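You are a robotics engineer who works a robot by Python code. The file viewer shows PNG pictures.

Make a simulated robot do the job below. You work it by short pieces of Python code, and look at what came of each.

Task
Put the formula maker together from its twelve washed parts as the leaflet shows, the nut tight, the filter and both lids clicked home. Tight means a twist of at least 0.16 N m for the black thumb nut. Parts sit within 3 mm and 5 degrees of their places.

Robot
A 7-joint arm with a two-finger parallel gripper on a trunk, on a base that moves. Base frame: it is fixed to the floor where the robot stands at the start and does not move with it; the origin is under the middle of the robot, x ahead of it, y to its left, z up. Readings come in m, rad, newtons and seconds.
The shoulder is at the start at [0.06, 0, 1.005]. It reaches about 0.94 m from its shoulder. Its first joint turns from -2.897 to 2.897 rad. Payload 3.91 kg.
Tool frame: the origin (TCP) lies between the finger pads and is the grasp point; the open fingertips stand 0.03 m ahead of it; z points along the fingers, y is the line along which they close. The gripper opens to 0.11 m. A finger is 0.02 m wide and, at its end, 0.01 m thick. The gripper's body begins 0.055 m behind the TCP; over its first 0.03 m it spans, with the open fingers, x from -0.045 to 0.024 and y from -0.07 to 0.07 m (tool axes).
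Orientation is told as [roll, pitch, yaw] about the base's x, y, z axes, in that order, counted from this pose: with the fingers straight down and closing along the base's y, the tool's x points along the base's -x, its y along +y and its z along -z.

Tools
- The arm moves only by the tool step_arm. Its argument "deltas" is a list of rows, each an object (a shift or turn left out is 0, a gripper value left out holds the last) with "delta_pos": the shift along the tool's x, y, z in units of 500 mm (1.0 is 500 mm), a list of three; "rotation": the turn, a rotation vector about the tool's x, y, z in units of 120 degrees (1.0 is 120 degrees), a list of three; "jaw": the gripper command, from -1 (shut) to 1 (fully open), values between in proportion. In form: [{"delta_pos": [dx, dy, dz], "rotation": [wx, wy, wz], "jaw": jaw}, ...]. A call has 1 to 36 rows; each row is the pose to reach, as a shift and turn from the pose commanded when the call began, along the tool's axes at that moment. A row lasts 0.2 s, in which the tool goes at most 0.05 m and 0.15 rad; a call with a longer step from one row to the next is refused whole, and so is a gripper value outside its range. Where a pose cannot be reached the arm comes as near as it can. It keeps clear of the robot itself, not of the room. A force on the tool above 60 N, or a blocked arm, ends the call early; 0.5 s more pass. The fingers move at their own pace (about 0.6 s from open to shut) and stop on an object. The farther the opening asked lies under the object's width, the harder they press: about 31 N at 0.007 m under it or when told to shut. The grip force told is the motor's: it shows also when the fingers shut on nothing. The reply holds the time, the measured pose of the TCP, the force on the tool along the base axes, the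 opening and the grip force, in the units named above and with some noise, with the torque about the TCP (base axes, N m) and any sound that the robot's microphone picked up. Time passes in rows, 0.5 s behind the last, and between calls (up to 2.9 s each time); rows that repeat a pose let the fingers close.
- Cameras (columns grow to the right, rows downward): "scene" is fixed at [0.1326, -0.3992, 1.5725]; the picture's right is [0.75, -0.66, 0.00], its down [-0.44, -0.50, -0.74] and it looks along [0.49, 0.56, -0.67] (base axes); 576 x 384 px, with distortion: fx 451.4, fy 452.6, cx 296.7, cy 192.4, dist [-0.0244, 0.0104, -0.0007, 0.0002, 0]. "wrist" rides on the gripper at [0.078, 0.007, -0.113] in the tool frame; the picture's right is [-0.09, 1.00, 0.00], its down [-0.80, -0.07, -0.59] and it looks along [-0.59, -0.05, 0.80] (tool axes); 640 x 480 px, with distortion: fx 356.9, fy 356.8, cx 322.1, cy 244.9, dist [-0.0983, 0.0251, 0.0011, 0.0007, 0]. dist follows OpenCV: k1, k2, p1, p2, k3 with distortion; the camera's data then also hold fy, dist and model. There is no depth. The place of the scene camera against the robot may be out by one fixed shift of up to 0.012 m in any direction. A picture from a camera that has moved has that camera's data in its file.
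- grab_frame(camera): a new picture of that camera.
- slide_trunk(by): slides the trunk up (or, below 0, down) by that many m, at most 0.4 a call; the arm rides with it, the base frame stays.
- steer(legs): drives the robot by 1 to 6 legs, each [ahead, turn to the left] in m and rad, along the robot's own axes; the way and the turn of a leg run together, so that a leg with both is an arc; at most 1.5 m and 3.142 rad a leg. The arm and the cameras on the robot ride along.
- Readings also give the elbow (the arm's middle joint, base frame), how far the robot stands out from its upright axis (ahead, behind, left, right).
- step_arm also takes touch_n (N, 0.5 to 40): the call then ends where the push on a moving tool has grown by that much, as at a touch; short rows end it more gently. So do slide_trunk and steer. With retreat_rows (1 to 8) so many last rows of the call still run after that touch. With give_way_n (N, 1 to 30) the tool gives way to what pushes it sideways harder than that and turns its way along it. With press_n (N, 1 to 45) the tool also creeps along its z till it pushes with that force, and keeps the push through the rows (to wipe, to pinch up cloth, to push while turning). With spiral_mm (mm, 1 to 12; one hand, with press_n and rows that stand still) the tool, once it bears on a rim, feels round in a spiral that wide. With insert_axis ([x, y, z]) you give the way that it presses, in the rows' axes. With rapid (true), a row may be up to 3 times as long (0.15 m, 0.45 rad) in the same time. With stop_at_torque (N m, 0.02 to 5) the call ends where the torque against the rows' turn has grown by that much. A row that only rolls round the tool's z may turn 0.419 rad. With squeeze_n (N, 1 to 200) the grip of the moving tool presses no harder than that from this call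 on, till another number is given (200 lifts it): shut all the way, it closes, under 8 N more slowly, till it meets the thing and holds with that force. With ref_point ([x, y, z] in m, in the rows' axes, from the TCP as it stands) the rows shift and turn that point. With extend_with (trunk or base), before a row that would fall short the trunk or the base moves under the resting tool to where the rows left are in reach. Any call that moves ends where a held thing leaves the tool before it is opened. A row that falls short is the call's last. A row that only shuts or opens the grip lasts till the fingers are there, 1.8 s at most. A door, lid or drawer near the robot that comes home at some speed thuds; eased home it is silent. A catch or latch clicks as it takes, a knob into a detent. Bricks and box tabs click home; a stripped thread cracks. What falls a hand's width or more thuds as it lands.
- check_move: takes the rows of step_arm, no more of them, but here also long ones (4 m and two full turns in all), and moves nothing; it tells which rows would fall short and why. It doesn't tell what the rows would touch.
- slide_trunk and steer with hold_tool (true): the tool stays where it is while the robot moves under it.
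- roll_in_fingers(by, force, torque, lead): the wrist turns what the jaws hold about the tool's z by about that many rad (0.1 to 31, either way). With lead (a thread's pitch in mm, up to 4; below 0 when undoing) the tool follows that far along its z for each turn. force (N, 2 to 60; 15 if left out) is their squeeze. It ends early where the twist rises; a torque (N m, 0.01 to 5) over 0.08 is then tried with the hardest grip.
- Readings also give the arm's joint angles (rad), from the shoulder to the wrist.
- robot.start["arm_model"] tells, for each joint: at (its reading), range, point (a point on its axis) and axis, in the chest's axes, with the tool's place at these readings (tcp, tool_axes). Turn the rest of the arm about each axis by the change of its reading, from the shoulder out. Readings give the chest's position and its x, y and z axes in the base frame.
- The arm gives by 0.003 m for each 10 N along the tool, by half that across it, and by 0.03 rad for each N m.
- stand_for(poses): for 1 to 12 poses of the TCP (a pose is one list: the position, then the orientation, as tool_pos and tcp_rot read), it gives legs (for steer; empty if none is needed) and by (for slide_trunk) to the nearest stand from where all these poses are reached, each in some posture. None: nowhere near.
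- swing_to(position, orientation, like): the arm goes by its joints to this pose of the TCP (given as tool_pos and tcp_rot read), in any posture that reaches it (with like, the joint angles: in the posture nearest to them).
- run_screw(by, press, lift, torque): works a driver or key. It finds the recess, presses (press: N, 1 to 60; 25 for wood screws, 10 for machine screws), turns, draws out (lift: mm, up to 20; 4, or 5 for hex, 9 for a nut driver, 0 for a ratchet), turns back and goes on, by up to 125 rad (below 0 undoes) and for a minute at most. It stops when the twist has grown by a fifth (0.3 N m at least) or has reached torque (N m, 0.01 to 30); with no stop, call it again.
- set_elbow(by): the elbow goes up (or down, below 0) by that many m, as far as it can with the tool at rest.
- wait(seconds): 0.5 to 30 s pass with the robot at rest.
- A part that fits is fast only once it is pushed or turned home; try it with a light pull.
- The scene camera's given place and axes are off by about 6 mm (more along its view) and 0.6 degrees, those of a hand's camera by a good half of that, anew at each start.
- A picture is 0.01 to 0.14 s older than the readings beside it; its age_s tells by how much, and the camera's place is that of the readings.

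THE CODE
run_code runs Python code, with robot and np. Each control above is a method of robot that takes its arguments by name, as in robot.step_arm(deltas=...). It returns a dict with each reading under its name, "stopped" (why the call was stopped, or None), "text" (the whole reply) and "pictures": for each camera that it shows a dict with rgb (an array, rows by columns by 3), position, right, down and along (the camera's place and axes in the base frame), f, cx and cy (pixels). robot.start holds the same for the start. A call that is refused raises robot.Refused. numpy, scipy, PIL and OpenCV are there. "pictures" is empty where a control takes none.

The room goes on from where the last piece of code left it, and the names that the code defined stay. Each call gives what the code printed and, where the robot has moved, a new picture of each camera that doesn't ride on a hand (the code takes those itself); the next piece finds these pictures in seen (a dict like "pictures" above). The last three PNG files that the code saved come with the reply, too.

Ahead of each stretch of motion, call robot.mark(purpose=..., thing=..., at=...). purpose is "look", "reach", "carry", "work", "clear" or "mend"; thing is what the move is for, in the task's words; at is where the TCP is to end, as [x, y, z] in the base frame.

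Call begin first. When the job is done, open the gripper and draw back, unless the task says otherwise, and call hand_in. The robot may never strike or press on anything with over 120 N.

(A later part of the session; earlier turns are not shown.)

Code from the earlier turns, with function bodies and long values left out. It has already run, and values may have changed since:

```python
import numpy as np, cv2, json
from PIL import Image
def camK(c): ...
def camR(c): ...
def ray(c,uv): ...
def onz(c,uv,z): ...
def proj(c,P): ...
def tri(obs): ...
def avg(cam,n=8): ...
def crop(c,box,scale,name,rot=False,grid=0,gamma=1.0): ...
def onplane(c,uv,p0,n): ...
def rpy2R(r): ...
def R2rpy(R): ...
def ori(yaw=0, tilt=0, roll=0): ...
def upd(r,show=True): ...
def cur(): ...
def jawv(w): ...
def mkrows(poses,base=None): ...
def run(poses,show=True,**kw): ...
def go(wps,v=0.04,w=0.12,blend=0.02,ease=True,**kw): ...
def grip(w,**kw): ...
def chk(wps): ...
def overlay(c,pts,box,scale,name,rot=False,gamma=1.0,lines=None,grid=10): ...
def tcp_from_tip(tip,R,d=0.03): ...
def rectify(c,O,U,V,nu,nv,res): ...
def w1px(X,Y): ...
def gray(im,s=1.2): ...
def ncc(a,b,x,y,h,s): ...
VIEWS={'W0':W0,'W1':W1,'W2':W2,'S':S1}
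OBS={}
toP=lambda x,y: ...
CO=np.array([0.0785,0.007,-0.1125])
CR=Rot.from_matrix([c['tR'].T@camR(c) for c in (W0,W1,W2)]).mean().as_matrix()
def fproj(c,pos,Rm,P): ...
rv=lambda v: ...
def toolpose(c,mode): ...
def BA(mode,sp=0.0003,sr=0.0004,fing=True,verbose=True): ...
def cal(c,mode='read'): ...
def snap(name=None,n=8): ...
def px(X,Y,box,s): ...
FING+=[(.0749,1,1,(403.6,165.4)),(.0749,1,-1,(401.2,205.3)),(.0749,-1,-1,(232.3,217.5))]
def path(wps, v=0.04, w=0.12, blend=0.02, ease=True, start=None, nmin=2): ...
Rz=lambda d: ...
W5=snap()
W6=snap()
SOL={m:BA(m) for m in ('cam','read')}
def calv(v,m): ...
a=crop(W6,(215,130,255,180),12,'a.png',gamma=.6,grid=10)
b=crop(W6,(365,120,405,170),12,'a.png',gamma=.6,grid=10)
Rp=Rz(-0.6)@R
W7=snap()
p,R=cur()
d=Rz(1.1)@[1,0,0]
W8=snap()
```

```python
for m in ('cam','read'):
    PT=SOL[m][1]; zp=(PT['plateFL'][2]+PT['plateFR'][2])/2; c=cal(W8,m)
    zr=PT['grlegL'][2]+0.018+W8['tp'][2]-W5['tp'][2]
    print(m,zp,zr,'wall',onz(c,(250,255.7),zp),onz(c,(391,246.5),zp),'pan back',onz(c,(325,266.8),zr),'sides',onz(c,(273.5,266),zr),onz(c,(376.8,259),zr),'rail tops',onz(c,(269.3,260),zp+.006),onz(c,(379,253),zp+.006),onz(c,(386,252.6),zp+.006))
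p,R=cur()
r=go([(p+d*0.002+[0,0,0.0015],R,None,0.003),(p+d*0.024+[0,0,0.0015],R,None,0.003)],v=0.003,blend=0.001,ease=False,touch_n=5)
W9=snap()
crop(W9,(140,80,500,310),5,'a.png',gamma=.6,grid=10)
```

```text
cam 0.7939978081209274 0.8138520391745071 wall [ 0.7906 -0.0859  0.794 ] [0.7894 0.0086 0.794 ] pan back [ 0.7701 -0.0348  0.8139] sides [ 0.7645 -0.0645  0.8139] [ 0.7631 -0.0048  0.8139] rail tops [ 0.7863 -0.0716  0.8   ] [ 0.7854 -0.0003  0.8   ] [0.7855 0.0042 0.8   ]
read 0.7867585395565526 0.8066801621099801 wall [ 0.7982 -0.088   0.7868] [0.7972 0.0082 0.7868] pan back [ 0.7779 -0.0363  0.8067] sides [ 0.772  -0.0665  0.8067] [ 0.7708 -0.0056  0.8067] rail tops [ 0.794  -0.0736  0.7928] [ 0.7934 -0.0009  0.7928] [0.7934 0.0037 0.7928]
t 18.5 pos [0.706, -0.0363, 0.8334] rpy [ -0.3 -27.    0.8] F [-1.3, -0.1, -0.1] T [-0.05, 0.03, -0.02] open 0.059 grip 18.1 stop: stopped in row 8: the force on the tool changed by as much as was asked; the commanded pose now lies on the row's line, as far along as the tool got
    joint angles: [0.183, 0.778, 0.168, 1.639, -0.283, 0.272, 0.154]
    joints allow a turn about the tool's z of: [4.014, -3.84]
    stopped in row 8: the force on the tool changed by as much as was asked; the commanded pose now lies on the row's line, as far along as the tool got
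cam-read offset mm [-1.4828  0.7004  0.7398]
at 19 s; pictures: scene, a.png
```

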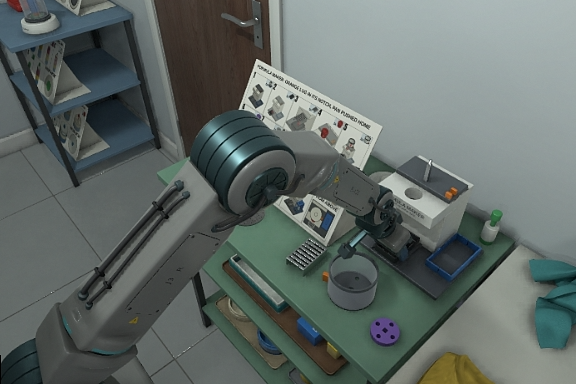

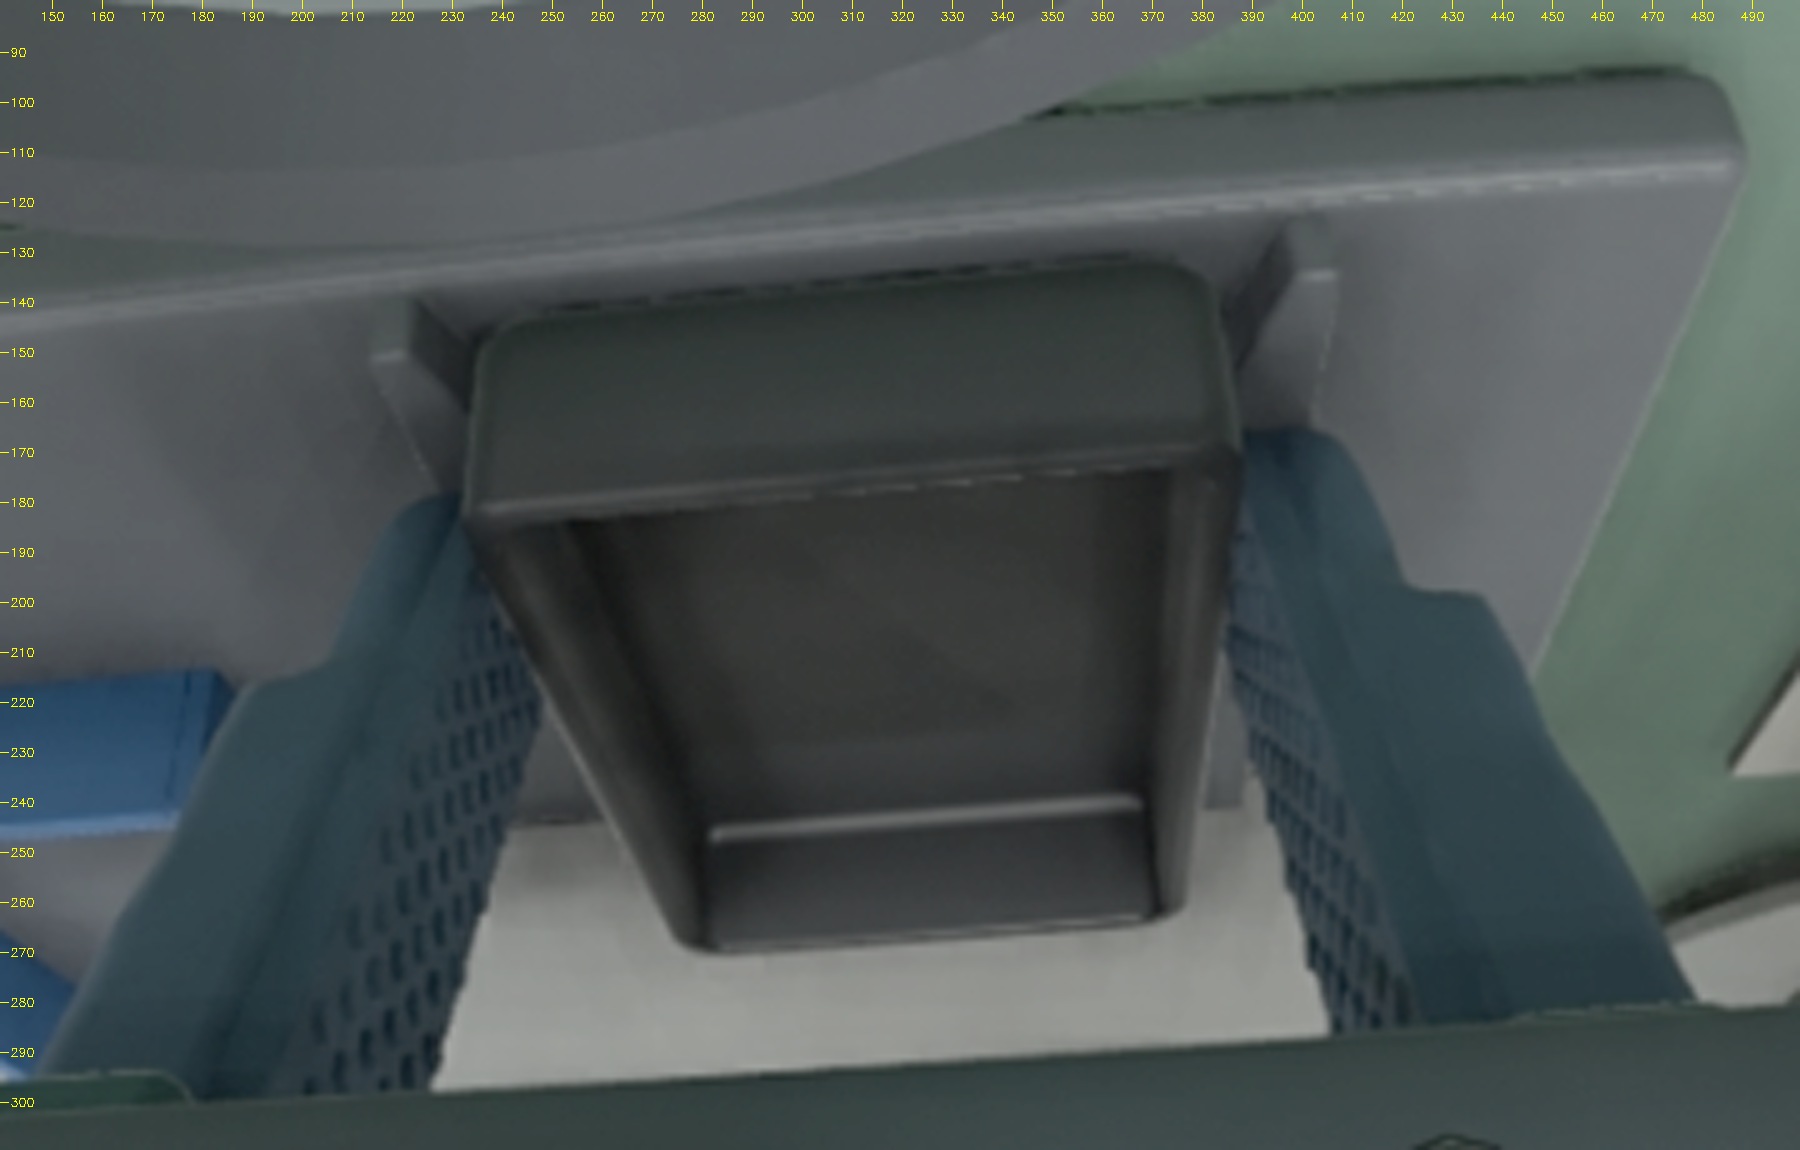

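```python
for m in ('cam','read'):
    PT=SOL[m][1]; zp=(PT['plateFL'][2]+PT['plateFR'][2])/2; c=cal(W9,m); c5=cal(W5,m)
    print(m,'wall',onz(c,(250,244.5),zp),'plate edge',onz(c,(310,124.5),zp),'rail front L',onz(c,(400,122),zp),onplane(c,(403,134.3),onz(c,(400,122),zp),[1,0,0]))
    # pan size in the hand from its width of 60 mm
    def zw(u,v,w=0.060):
        zs=np.linspace(zp,zp+.04,400); e=[abs(np.linalg.norm((onz(c,u,z)-onz(c,v,z))[1])-w) for z in zs]; return zs[np.argmin(e)]
    z1=zw((232.3,186),(387.8,174)); z2=zw((273.5,266),(376.8,259)); print(' rim z',z1,z2,'back',onz(c,(325,266.8),z2),'front',onz(c,(310,174),z1))
    f=onz(c,(310,174),z1); print(' bottom',onplane(c,(308,137),f,[1,0,0]))
S4=avg('scene',8); crop(S4,(350,190,460,300),9,'a.png',gamma=.6,grid=10)
```

```text
cam wall [ 0.7916 -0.0829  0.794 ] plate edge [ 0.6918 -0.0346  0.794 ] rail front L [0.6937 0.0009 0.794 ] [0.6937 0.0011 0.8006]
 rim z 0.8152509409530075 0.8156519434592733 back [ 0.7844 -0.0347  0.8157] front [ 0.6958 -0.0354  0.8153]
 bottom [ 0.6958 -0.0359  0.7967]
read wall [ 0.8006 -0.0843  0.7868] plate edge [ 0.6984 -0.0356  0.7868] rail front L [0.7002 0.0004 0.7868] [0.7002 0.0007 0.7934]
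 rim z 0.8093149305339963 0.810217186173094 back [ 0.7896 -0.0353  0.8102] front [ 0.701  -0.0363  0.8093]
 bottom [ 0.701  -0.0367  0.7909]
at 19 s; pictures: a.png
```

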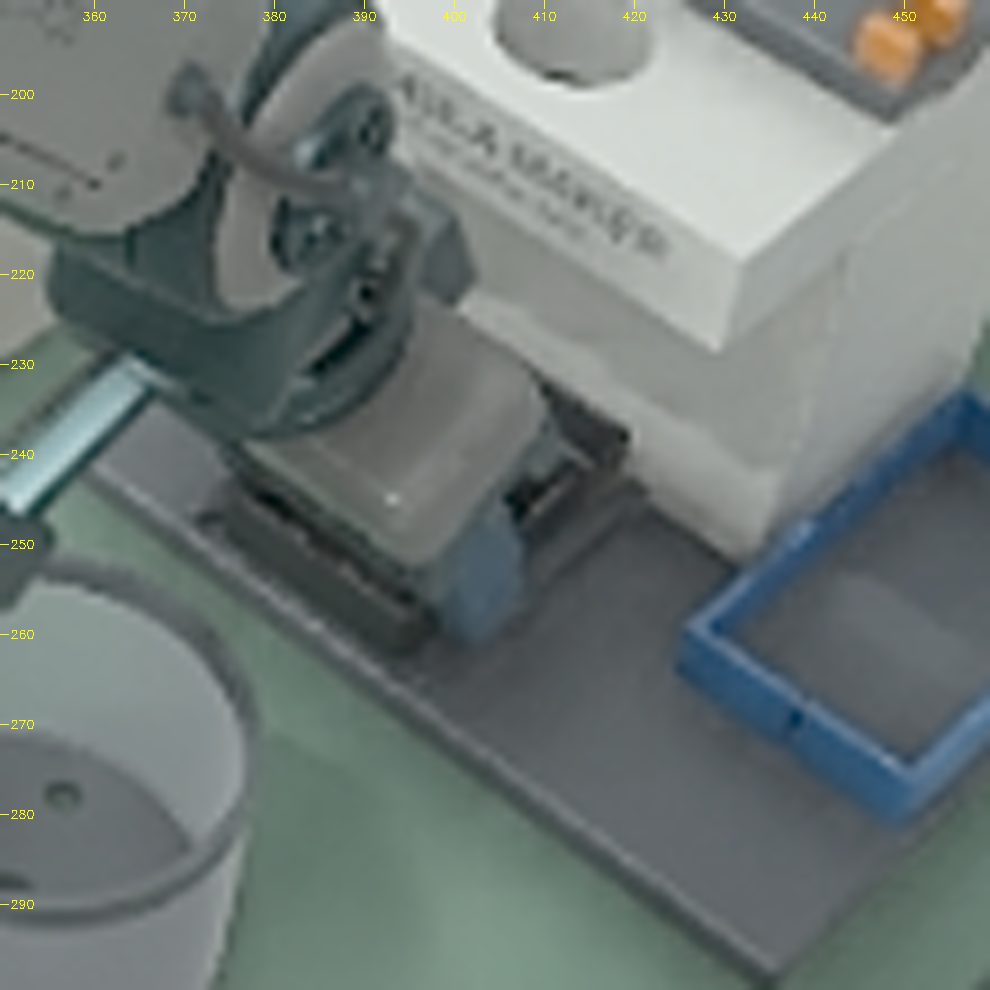

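```python
p,R=cur()
r=run([(p+d*s,R,None) for s in (0.001,0.002,0.002,0.002)])
```

```text
t 19.4 pos [0.7062, -0.0363, 0.8338] rpy [ -0.2 -26.6   0.6] F [-8.3, 0.0, 0.8] T [-0.01, 0.09, -0.1] open 0.059 grip 17.6 stop: None
    mean force: [-8.19, 0.44, 0.82]
    joint angles: [0.185, 0.78, 0.169, 1.63, -0.281, 0.283, 0.152]
    joints allow a turn about the tool's z of: [4.014, -3.84]
at 19 s; pictures: scene
```

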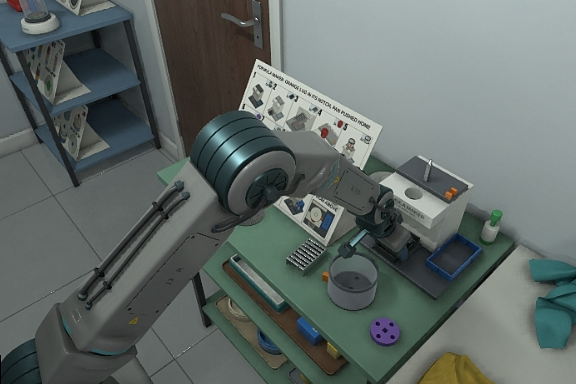

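```python
p,R=cur()
robot.mark(purpose='clear',thing='drip pan',at=list(p))
q=p-d*0.0016+[0,0,-0.0012]
r=run([(q,R,None),(q,R,0.076)])
W10=snap()
crop(W10,(140,80,500,310),5,'a.png',gamma=.55,grid=10)
```

```text
t 20.3 pos [0.7074, -0.0387, 0.833] rpy [  0.2 -27.    0.3] F [0.5, -0.3, -0.5] T [0.0, 0.0, -0.02] open 0.076 grip 0.1 stop: None
    joint angles: [0.194, 0.782, 0.178, 1.632, -0.279, 0.274, 0.147]
    joints allow a turn about the tool's z of: [4.014, -3.84]
cam-read offset mm [-0.4204  0.997   0.2152]
at 20 s; pictures: scene, a.png
```

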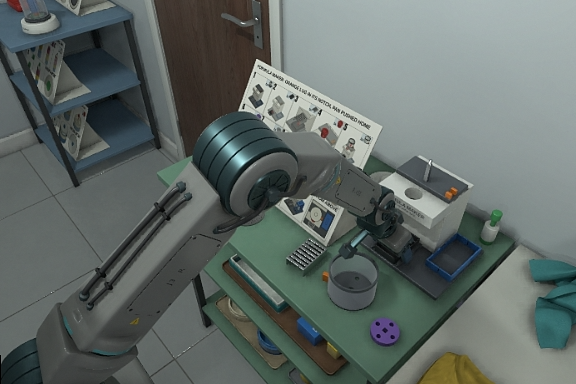

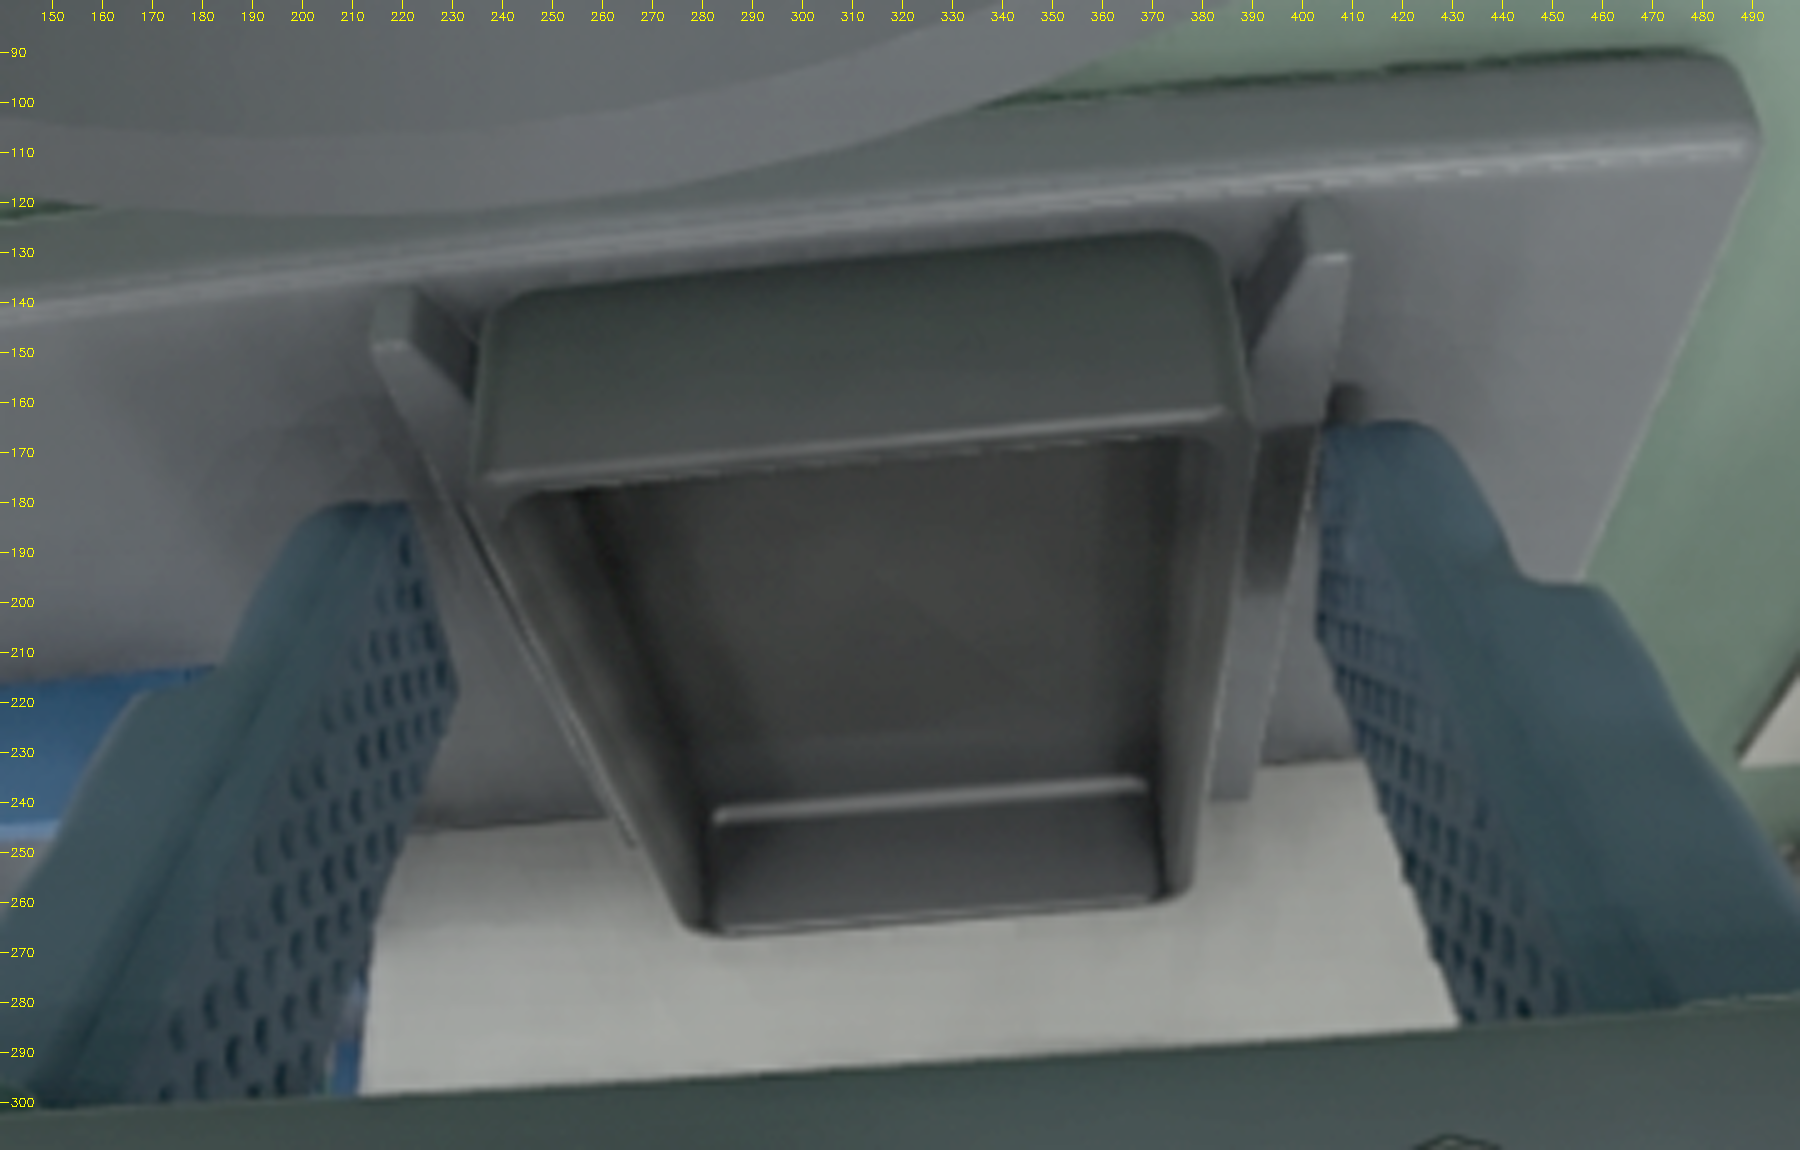

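```python
for m in ('cam','read'):
    PT=SOL[m][1]; zp=(PT['plateFL'][2]+PT['plateFR'][2])/2; c=cal(W10,m)
    print(m,[onz(c,u,zp+.0186) for u in [(234,180),(275.5,263),(390,168),(378.7,255),(325,263.9),(310,168)]],onz(c,(310,131.5),zp),onz(c,(310,122),zp))
    print([PT[k] for k in ('grFR','grFL','grBR','grBL')])
p,R=cur()
PT=SOL['cam'][1]; gc=np.mean([PT[k] for k in ('grFR','grFL','grBR','grBL')],0)+[0.001,0,0]
Rg=ori(6.5,30); pg=tcp_from_tip(gc+Rz(6.5)@[-0.023,0,-0.006],Rg,0.029); print(pg)
robot.mark(purpose='reach',thing='grate',at=list(pg))
r=go([(p+[-0.012,0,0.045],R),((0.66,-0.02,0.905),ori(2,28)),((0.57,0.06,0.905),Rg),(pg+[0,0,0.04],Rg,None,0.02)],v=0.035,blend=0.025)
W11=snap()
crop(W11,(100,20,540,310),4,'a.png',gamma=.7,grid=10)
```

```text
cam [array([ 0.7005, -0.0671,  0.8126]), array([ 0.7819, -0.0656,  0.8126]), array([ 0.7004, -0.0071,  0.8126]), array([ 0.7801, -0.0053,  0.8126]), array([ 0.788 , -0.0368,  0.8126]), array([ 0.697 , -0.0372,  0.8126])] [ 0.6972 -0.0368  0.794 ] [ 0.6921 -0.0363  0.794 ]
[array([0.532 , 0.0492, 0.806 ]), array([0.5264, 0.1002, 0.8053]), array([0.6109, 0.0584, 0.8056]), array([0.6055, 0.1093, 0.8044])]
read [array([ 0.7068, -0.0689,  0.8054]), array([ 0.7906, -0.0675,  0.8054]), array([ 0.7069, -0.0077,  0.8054]), array([ 0.7893, -0.0056,  0.8054]), array([ 0.7971, -0.038 ,  0.8054]), array([ 0.7033, -0.0385,  0.8054])] [ 0.7032 -0.0379  0.7868] [ 0.698  -0.0374  0.7868]
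[array([0.5371, 0.0501, 0.7987]), array([0.5313, 0.1015, 0.7983]), array([0.6163, 0.0594, 0.7987]), array([0.6109, 0.1106, 0.7979])]
[0.5324 0.075  0.8245]
t 23.0 pos [0.5311, 0.0759, 0.8633] rpy [ -0.4 -30.1   6.4] F [-0.4, -0.6, 0.9] T [0.0, 0.04, 0.01] open 0.076 grip 0.0 stop: None
    joint angles: [-0.304, 0.415, -0.145, 2.271, -0.267, -0.066, 0.344]
    joints allow a turn about the tool's z of: [4.363, -4.712]
cam-read offset mm [0.0323 1.166  1.0727]
at 23 s; pictures: scene, a.png
```

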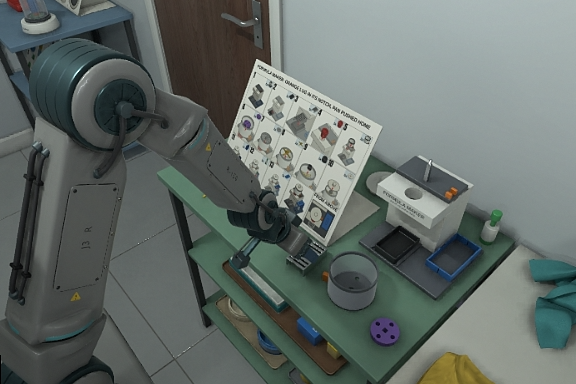

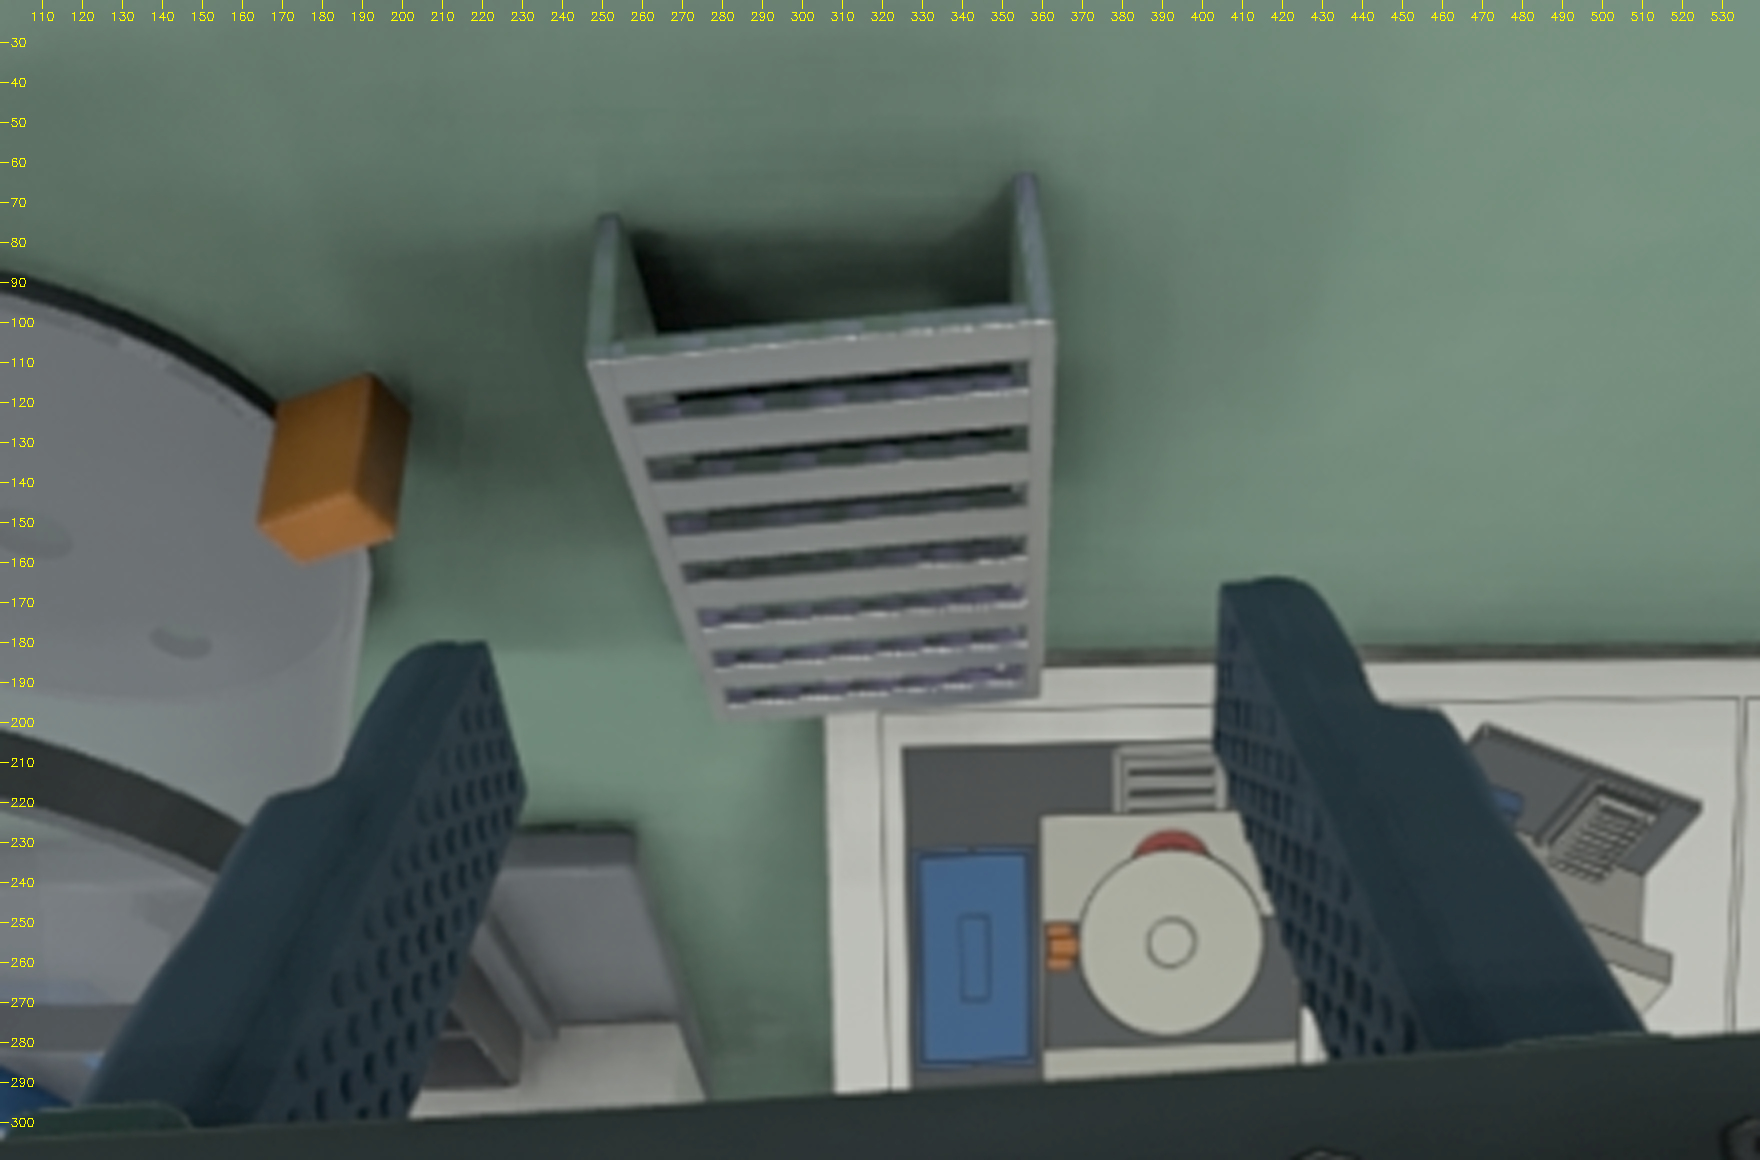

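```python
VIEWS['W11']=W11; bx=(100,20)
for k,XY in {'grFR':(586,362),'grFL':(1056,322),'grBR':(727,720),'grBL':(1041,696),'grlegR':(610,213),'grlegL':(1026,173),'plateFL':(637,866)}.items(): OBS[k]['W11']=px(*XY,bx,4)
OBS['Llid']={'W11':px(1171,942,bx,4),'W2':(240.4,271.8),'W1':w1px(1237.3,716)}
OBS['lfBR']={'W11':px(881,713,bx,4),'W2':(173.7,207.8)}
FING+=[(.076,1,1,px(1220,585,bx,4)),(.076,-1,1,px(486,641,bx,4)),(.076,-1,-1,px(527,792,bx,4))]
SOL={m:BA(m) for m in ('cam','read')}
for m in ('cam','read'):
    PT=SOL[m][1]; c=calv('W11',m); Rt=camR(c)@CR.T@rv(-SOL[m][0][3:6]) if 0 else toolpose(W11,m)[1]
    tp=c['position']-Rt@(CO+SOL[m][0][:3]); tipc=tp+Rt[:,2]*(.03+SOL[m][0][14])
    Q=np.array([PT[k] for k in ('grFR','grFL','grBL','grBR')]); yw=np.degrees(np.arctan2(*(Q[2]+Q[3]-Q[0]-Q[1])[1::-1]))
    print(m,Q.mean(0),yw,np.linalg.norm(Q-np.roll(Q,1,0),axis=1),PT['grlegL'][2],'rel',Rz(-yw)@(Q.mean(0)-tipc),np.degrees(R2rpy(Rt)))
```

```text
cam cost 43.2 n 313
 wrist [-4.7467  2.0686  4.0216 -4.2332 -4.5887 -5.089 ] sd [0.5693 0.3077 1.2885 1.7192 1.7892 1.2253]
 scene [-5.2023  4.1938  1.9099 -0.8739  2.1626  4.7637] fing [-0.4898  0.899  -0.9501]
  W0 [-0.013   0.9665 -0.0204  0.1037  0.0334  0.3394]
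  W1 [-0.0606 -0.9262  0.6308 -0.1262 -0.0351 -0.0278]
  W2 [ 0.1874  0.8079 -0.5011  0.1387 -0.0214 -0.259 ]
  W3 [-0.257  -0.2281 -0.2577 -0.0014  0.0713  0.0209]
  W6 [-0.0827  0.0841 -0.0593  0.0096  0.01    0.008 ]
  W11 [ 0.251  -0.2355  0.5113 -0.0482 -0.0628 -0.0304]
read cost 39.8 n 313
 wrist [-5.0298  1.8062  8.5169 -5.5188 -5.9472 -5.3471] sd [0.6035 0.2402 1.3733 1.2394 1.8094 1.0943]
 scene [-5.5156  0.9612 -0.2239 -0.1099 -0.1981  5.4204] fing [-0.5509  0.6181  2.5789]
  W0 [-0.0856 -0.0583 -0.1101  0.0429  0.1051  0.0414]
  W1 [ 0.1372  0.1353  0.0796 -0.0116 -0.067  -0.019 ]
  W2 [-0.0852 -0.0702  0.1007  0.0297 -0.0582  0.0146]
  W3 [-0.1997 -0.21   -0.8127 -0.0083  0.0647 -0.0644]
  W6 [-0.0574 -0.1241 -0.0888 -0.0405  0.0062  0.0101]
  W11 [ 0.4016  1.0382  0.5647  0.008  -0.0743  0.0384]
cam [0.5692 0.0796 0.8044] 6.914124347252409 [0.0786 0.0518 0.0794 0.0509] 0.7814456928870158 rel [ 0.0234 -0.0015 -0.0353] [ -0.3155 -30.0534   6.4857]
read [0.5733 0.08   0.7989] 6.948831928624506 [0.0789 0.0523 0.0797 0.0511] 0.7756421171573332 rel [ 0.0255 -0.0016 -0.0367] [ -0.4011 -30.0803   6.4171]
at 23 s; pictures: none, as the robot has not moved
```

```python
p,R=cur(); Rg=ori(6.9,30)
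pg=p+Rz(6.9)@[0.0005,-0.0015,-0.0405]
r=go([(pg,Rg)],v=0.012)
W12=snap()
crop(W12,(140,80,500,310),4,'a.png',gamma=.7,grid=10)
```

```text
t 24.6 pos [0.5337, 0.0749, 0.8235] rpy [  0.1 -29.6   6.8] F [0.5, 0.4, 0.3] T [-0.02, 0.01, -0.01] open 0.076 grip 0.0 stop: None
    joint angles: [-0.297, 0.522, -0.15, 2.271, -0.264, -0.169, 0.337]
    joints allow a turn about the tool's z of: [5.061, -5.061]
cam-read offset mm [-0.3642  0.2443  0.4146]
at 25 s; pictures: scene, a.png
```

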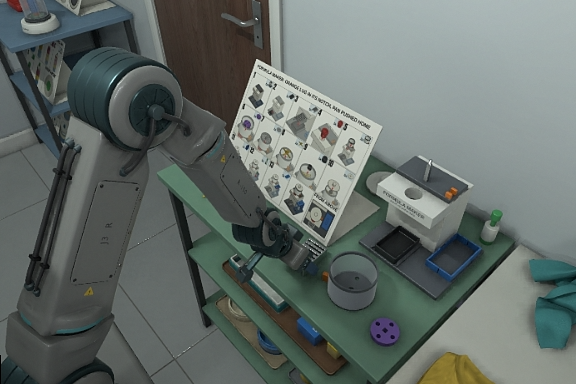

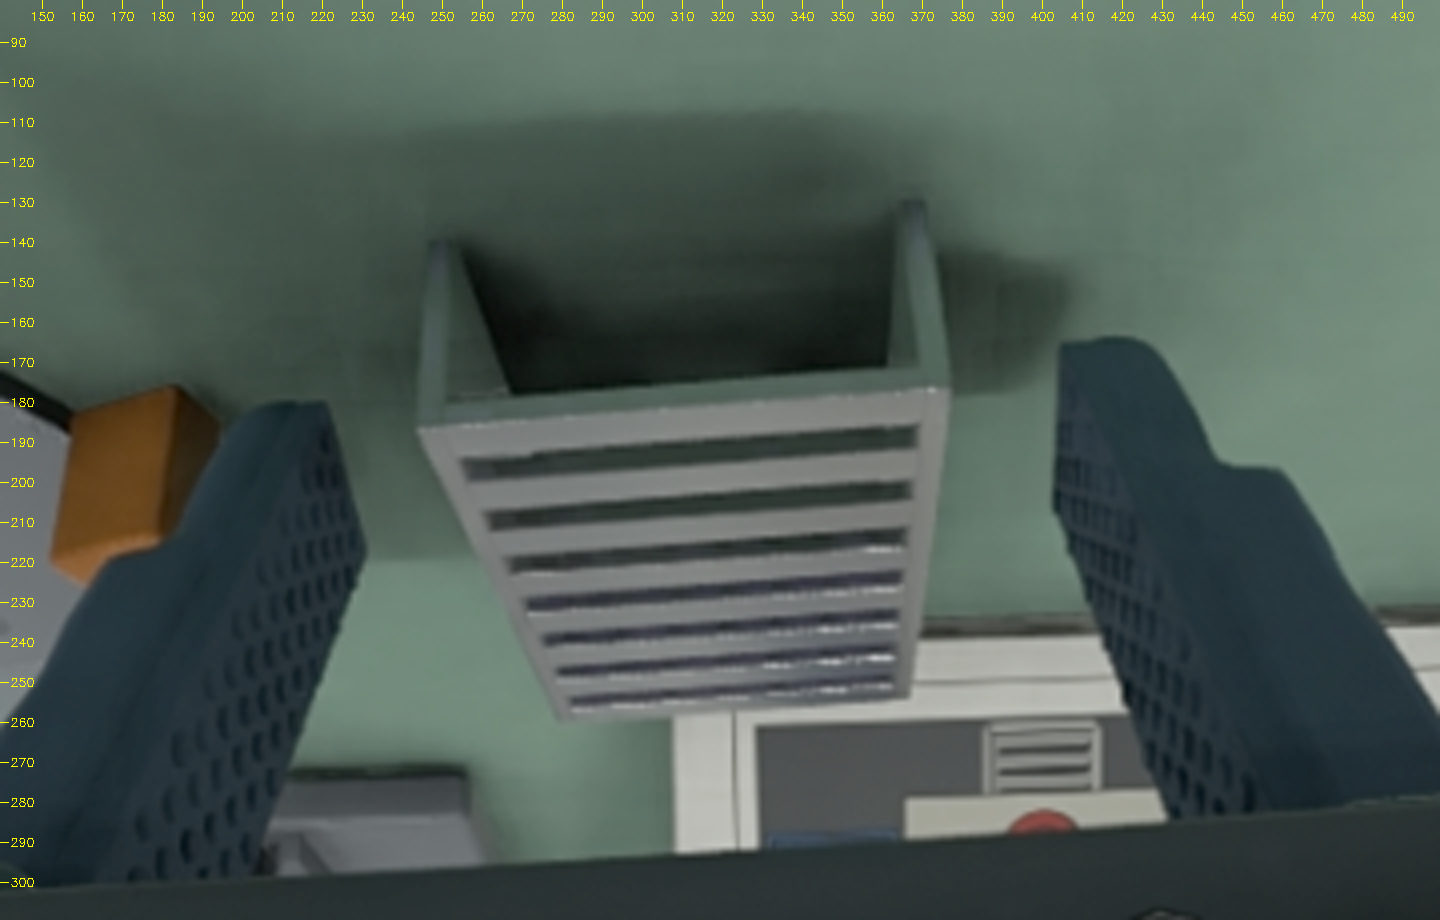

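```python
r=grip(0.0,squeeze_n=22)
W13=snap()
if 0.047<r['opening']<0.055:
    p,R=cur(); Rp=Rz(1.1-6.8)@R
    robot.mark(purpose='carry',thing='grate',at=[0.7063,-0.0371,0.842])
    r=go([(p+[0,0,0.075],R),((0.575,0.02,0.915),Rz(-3)@R),((0.67,-0.037,0.905),Rp),((0.702,-0.0375,0.862),Rp,None,0.015)],v=0.035,blend=0.025)
    W14=snap()
    crop(W14,(180,60,460,310),6,'a.png',gamma=.6,grid=10)
```

```text
t 26.2 pos [0.5338, 0.075, 0.8232] rpy [  0.1 -29.7   7.5] F [-0.4, -0.8, -0.4] T [-0.01, -0.04, 0.01] open 0.0514 grip 18.2 stop: None
    mean force: [0.0, 0.09, 0.21]
    joint angles: [-0.29, 0.524, -0.145, 2.269, -0.271, -0.171, 0.333]
    joints allow a turn about the tool's z of: [5.061, -5.061]
cam-read offset mm [-0.7375  0.0231  0.7179]
t 29.2 pos [0.6984, -0.0384, 0.8617] rpy [  0.5 -29.7   1.4] F [0.0, 0.2, -0.2] T [0.01, 0.02, 0.01] open 0.0514 grip 18.6 stop: None
    joint angles: [0.232, 0.712, 0.215, 1.695, -0.293, 0.237, 0.134]
    joints allow a turn about the tool's z of: [4.014, -3.84]
cam-read offset mm [0.2557 0.9327 0.314 ]
at 29 s; pictures: scene, a.png
```

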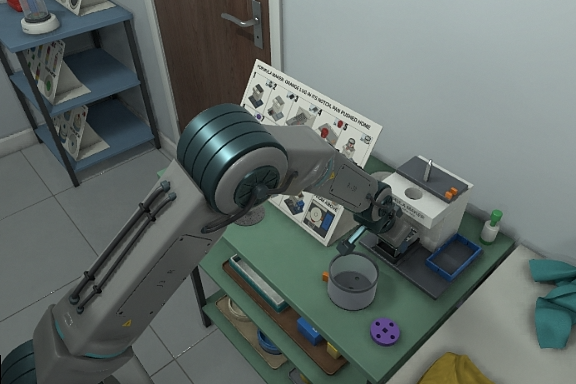

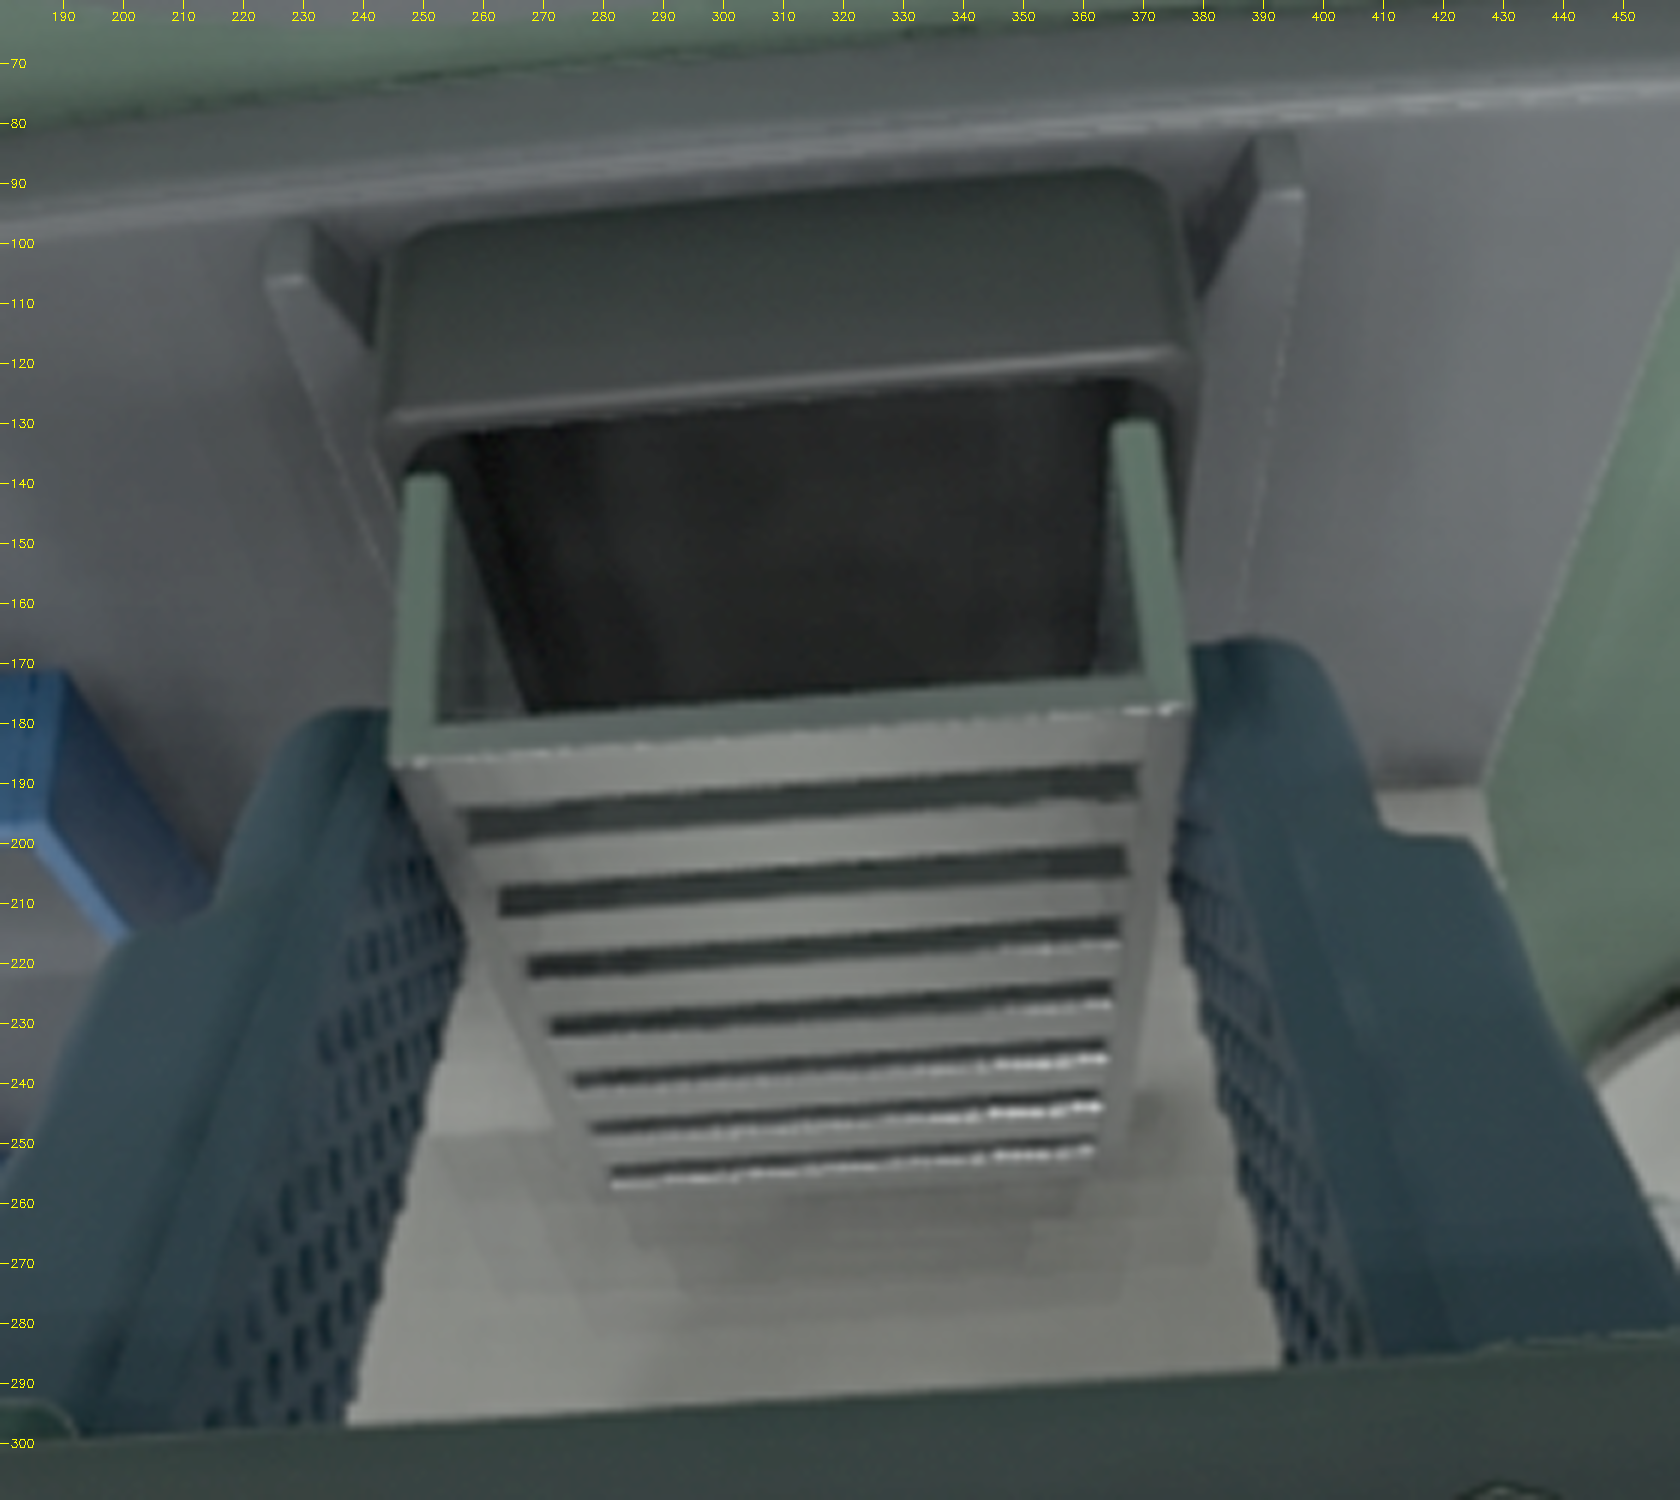

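```python
m='cam'; PT=SOL[m][1]; zp=(PT['plateFL'][2]+PT['plateFR'][2])/2; c=cal(W14,m); bx=(180,60)
zl=PT['grlegL'][2]+toolpose(W14,m)[0][2]-toolpose(W13,m)[0][2]; print(zp,zl)
L=[onz(c,px(*u,bx,6),zl) for u in [(404,475),(1157,421)]]; print('legs outer',L,np.mean(L,0))
zt_=zl+0.0232
T=[onz(c,px(*u,bx,6),zt_) for u in [(389,766),(1194,706),(590,1200),(1122,1168)]]; print('top',T,np.mean(T,0),np.degrees(np.arctan2(*(T[2]+T[3]-T[0]-T[1])[1::-1])))
Q=[onz(c,px(*u,bx,6),zp+.0186) for u in [(372,435),(1202,385),(790,383),(790,402)]]; print('pan rim sides, front outer, inner',Q)
print('pan bottom',onz(c,px(780,194,bx,6),zp),'rails',onz(c,px(290,220,bx,6),zp),onz(c,px(1275,130,bx,6),zp))
```

```text
0.7931277019004781 0.8195417456607016
legs outer [array([ 0.6954, -0.0629,  0.8195]), array([ 0.6952, -0.011 ,  0.8195])] [ 0.6953 -0.037   0.8195]
top [array([ 0.6963, -0.0631,  0.8427]), array([ 0.6956, -0.0113,  0.8427]), array([ 0.7744, -0.062 ,  0.8427]), array([ 0.7747, -0.01  ,  0.8427])] [ 0.7353 -0.0366  0.8427] 0.8533518312282715
pan rim sides, front outer, inner [array([ 0.6998, -0.0666,  0.8117]), array([ 0.7006, -0.0064,  0.8117]), array([ 0.6977, -0.0361,  0.8117]), array([ 0.6997, -0.0362,  0.8117])]
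pan bottom [ 0.6976 -0.0361  0.7931] rails [ 0.6963 -0.0731  0.7931] [0.6943 0.0007 0.7931]
at 29 s; pictures: none, as the robot has not moved
```

```python
p,R=cur(); Rp=Rz(0.2)@R
r=go([(p+[0.0075,0.001,-0.001],Rp,None,0.004),(p+[0.0075,0.001,-0.003],Rp,None,0.002),(p+[0.0075,0.001,-0.027],Rp,None,0.003)],v=0.004,blend=0.001,ease=False,touch_n=3)
print(cur()[0]-p)
W15=snap()
crop(W15,(180,90,460,310),5,'a.png',gamma=.6,grid=10)
```

```text
t 31.0 pos [0.7078, -0.0372, 0.8567] rpy [  0.3 -30.1   1.6] F [0.6, 0.5, -0.7] T [0.04, 0.0, 0.01] open 0.0514 grip 18.9 stop: stopped in row 7: the force on the tool changed by as much as was asked; the commanded pose now lies on the row's line, as far along as the tool got
    joint angles: [0.222, 0.737, 0.206, 1.667, -0.293, 0.236, 0.136]
    joints allow a turn about the tool's z of: [4.014, -3.84]
    stopped in row 7: the force on the tool changed by as much as was asked; the commanded pose now lies on the row's line, as far along as the tool got
[ 0.0094  0.0012 -0.005 ]
cam-read offset mm [-0.9355  0.669  -1.5085]
at 31 s; pictures: scene, a.png
```

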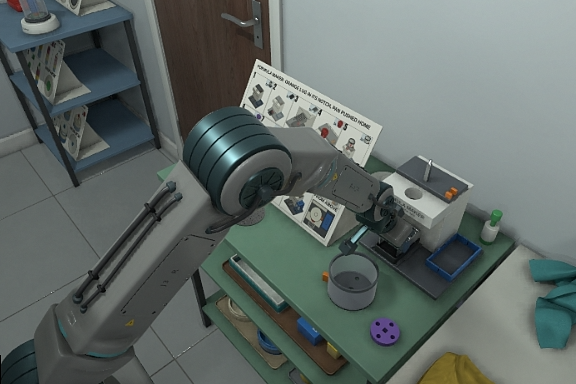

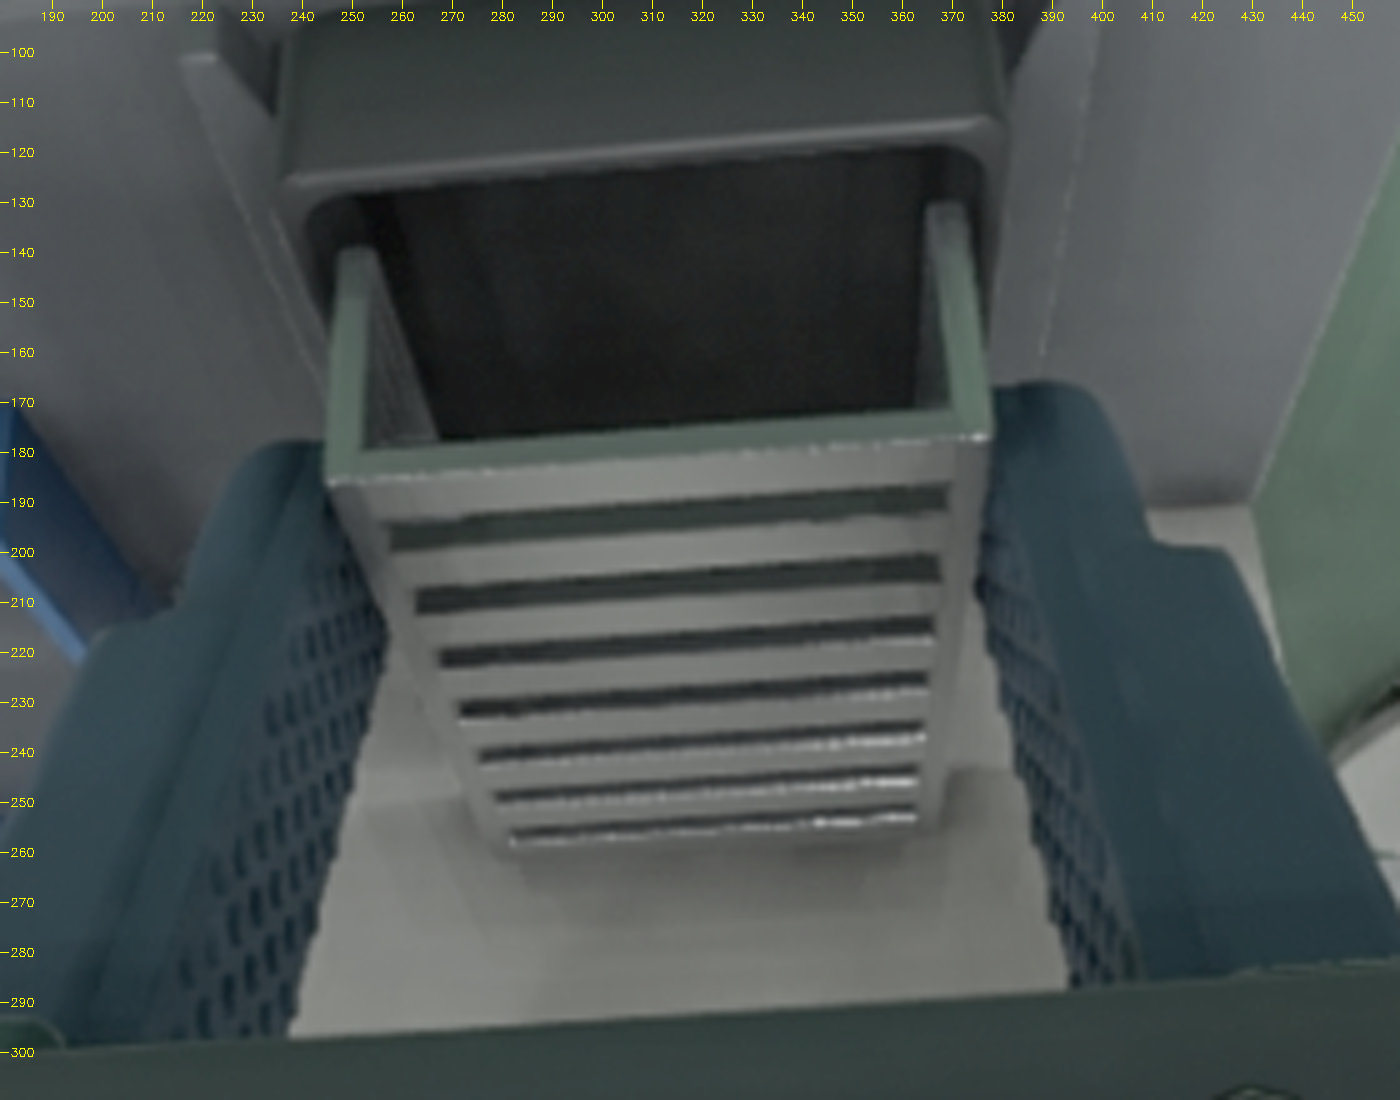

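```python
c=cal(W15,m); bx=(180,90); zr=zp+.0186
L=[onz(c,px(*u,bx,5),zr+.0005) for u in [(340,247),(965,202)]]; print(L,np.mean(L,0))
print([onz(c,px(*u,bx,5),zr) for u in [(650,167),(303,235),(988,190),(283,235),(1006,190)]])
```

```text
[array([ 0.7045, -0.0619,  0.8122]), array([ 0.7044, -0.0099,  0.8122])] [ 0.7045 -0.0359  0.8122]
[array([ 0.6984, -0.0355,  0.8117]), array([ 0.7033, -0.0648,  0.8117]), array([ 0.7037, -0.008 ,  0.8117]), array([ 0.7031, -0.0664,  0.8117]), array([ 0.7038, -0.0065,  0.8117])]
at 31 s; pictures: none, as the robot has not moved
```

```python
p,R=cur()
r=go([(p+[-0.003,-0.0003,0.001],R,None,0.002),(p+[-0.003,-0.0003,-0.021],R,None,0.003)],v=0.003,blend=0.001,ease=False,touch_n=3)
print(cur()[0]-p)
W16=snap()
crop(W16,(180,90,460,310),5,'a.png',gamma=.6,grid=10)
```

```text
t 33.1 pos [0.7036, -0.0377, 0.8449] rpy [  0.2 -30.1   1.6] F [1.8, -0.1, 0.5] T [-0.02, 0.02, 0.02] open 0.0514 grip 18.3 stop: stopped in row 8: the force on the tool changed by as much as was asked; the commanded pose now lies on the row's line, as far along as the tool got
    joint angles: [0.211, 0.747, 0.19, 1.684, -0.297, 0.204, 0.141]
    joints allow a turn about the tool's z of: [4.189, -3.84]
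    stopped in row 8: the force on the tool changed by as much as was asked; the commanded pose now lies on the row's line, as far along as the tool got
[-0.0042 -0.0005 -0.0118]
cam-read offset mm [-0.6293 -0.7443  0.2056]
at 33 s; pictures: scene, a.png
```

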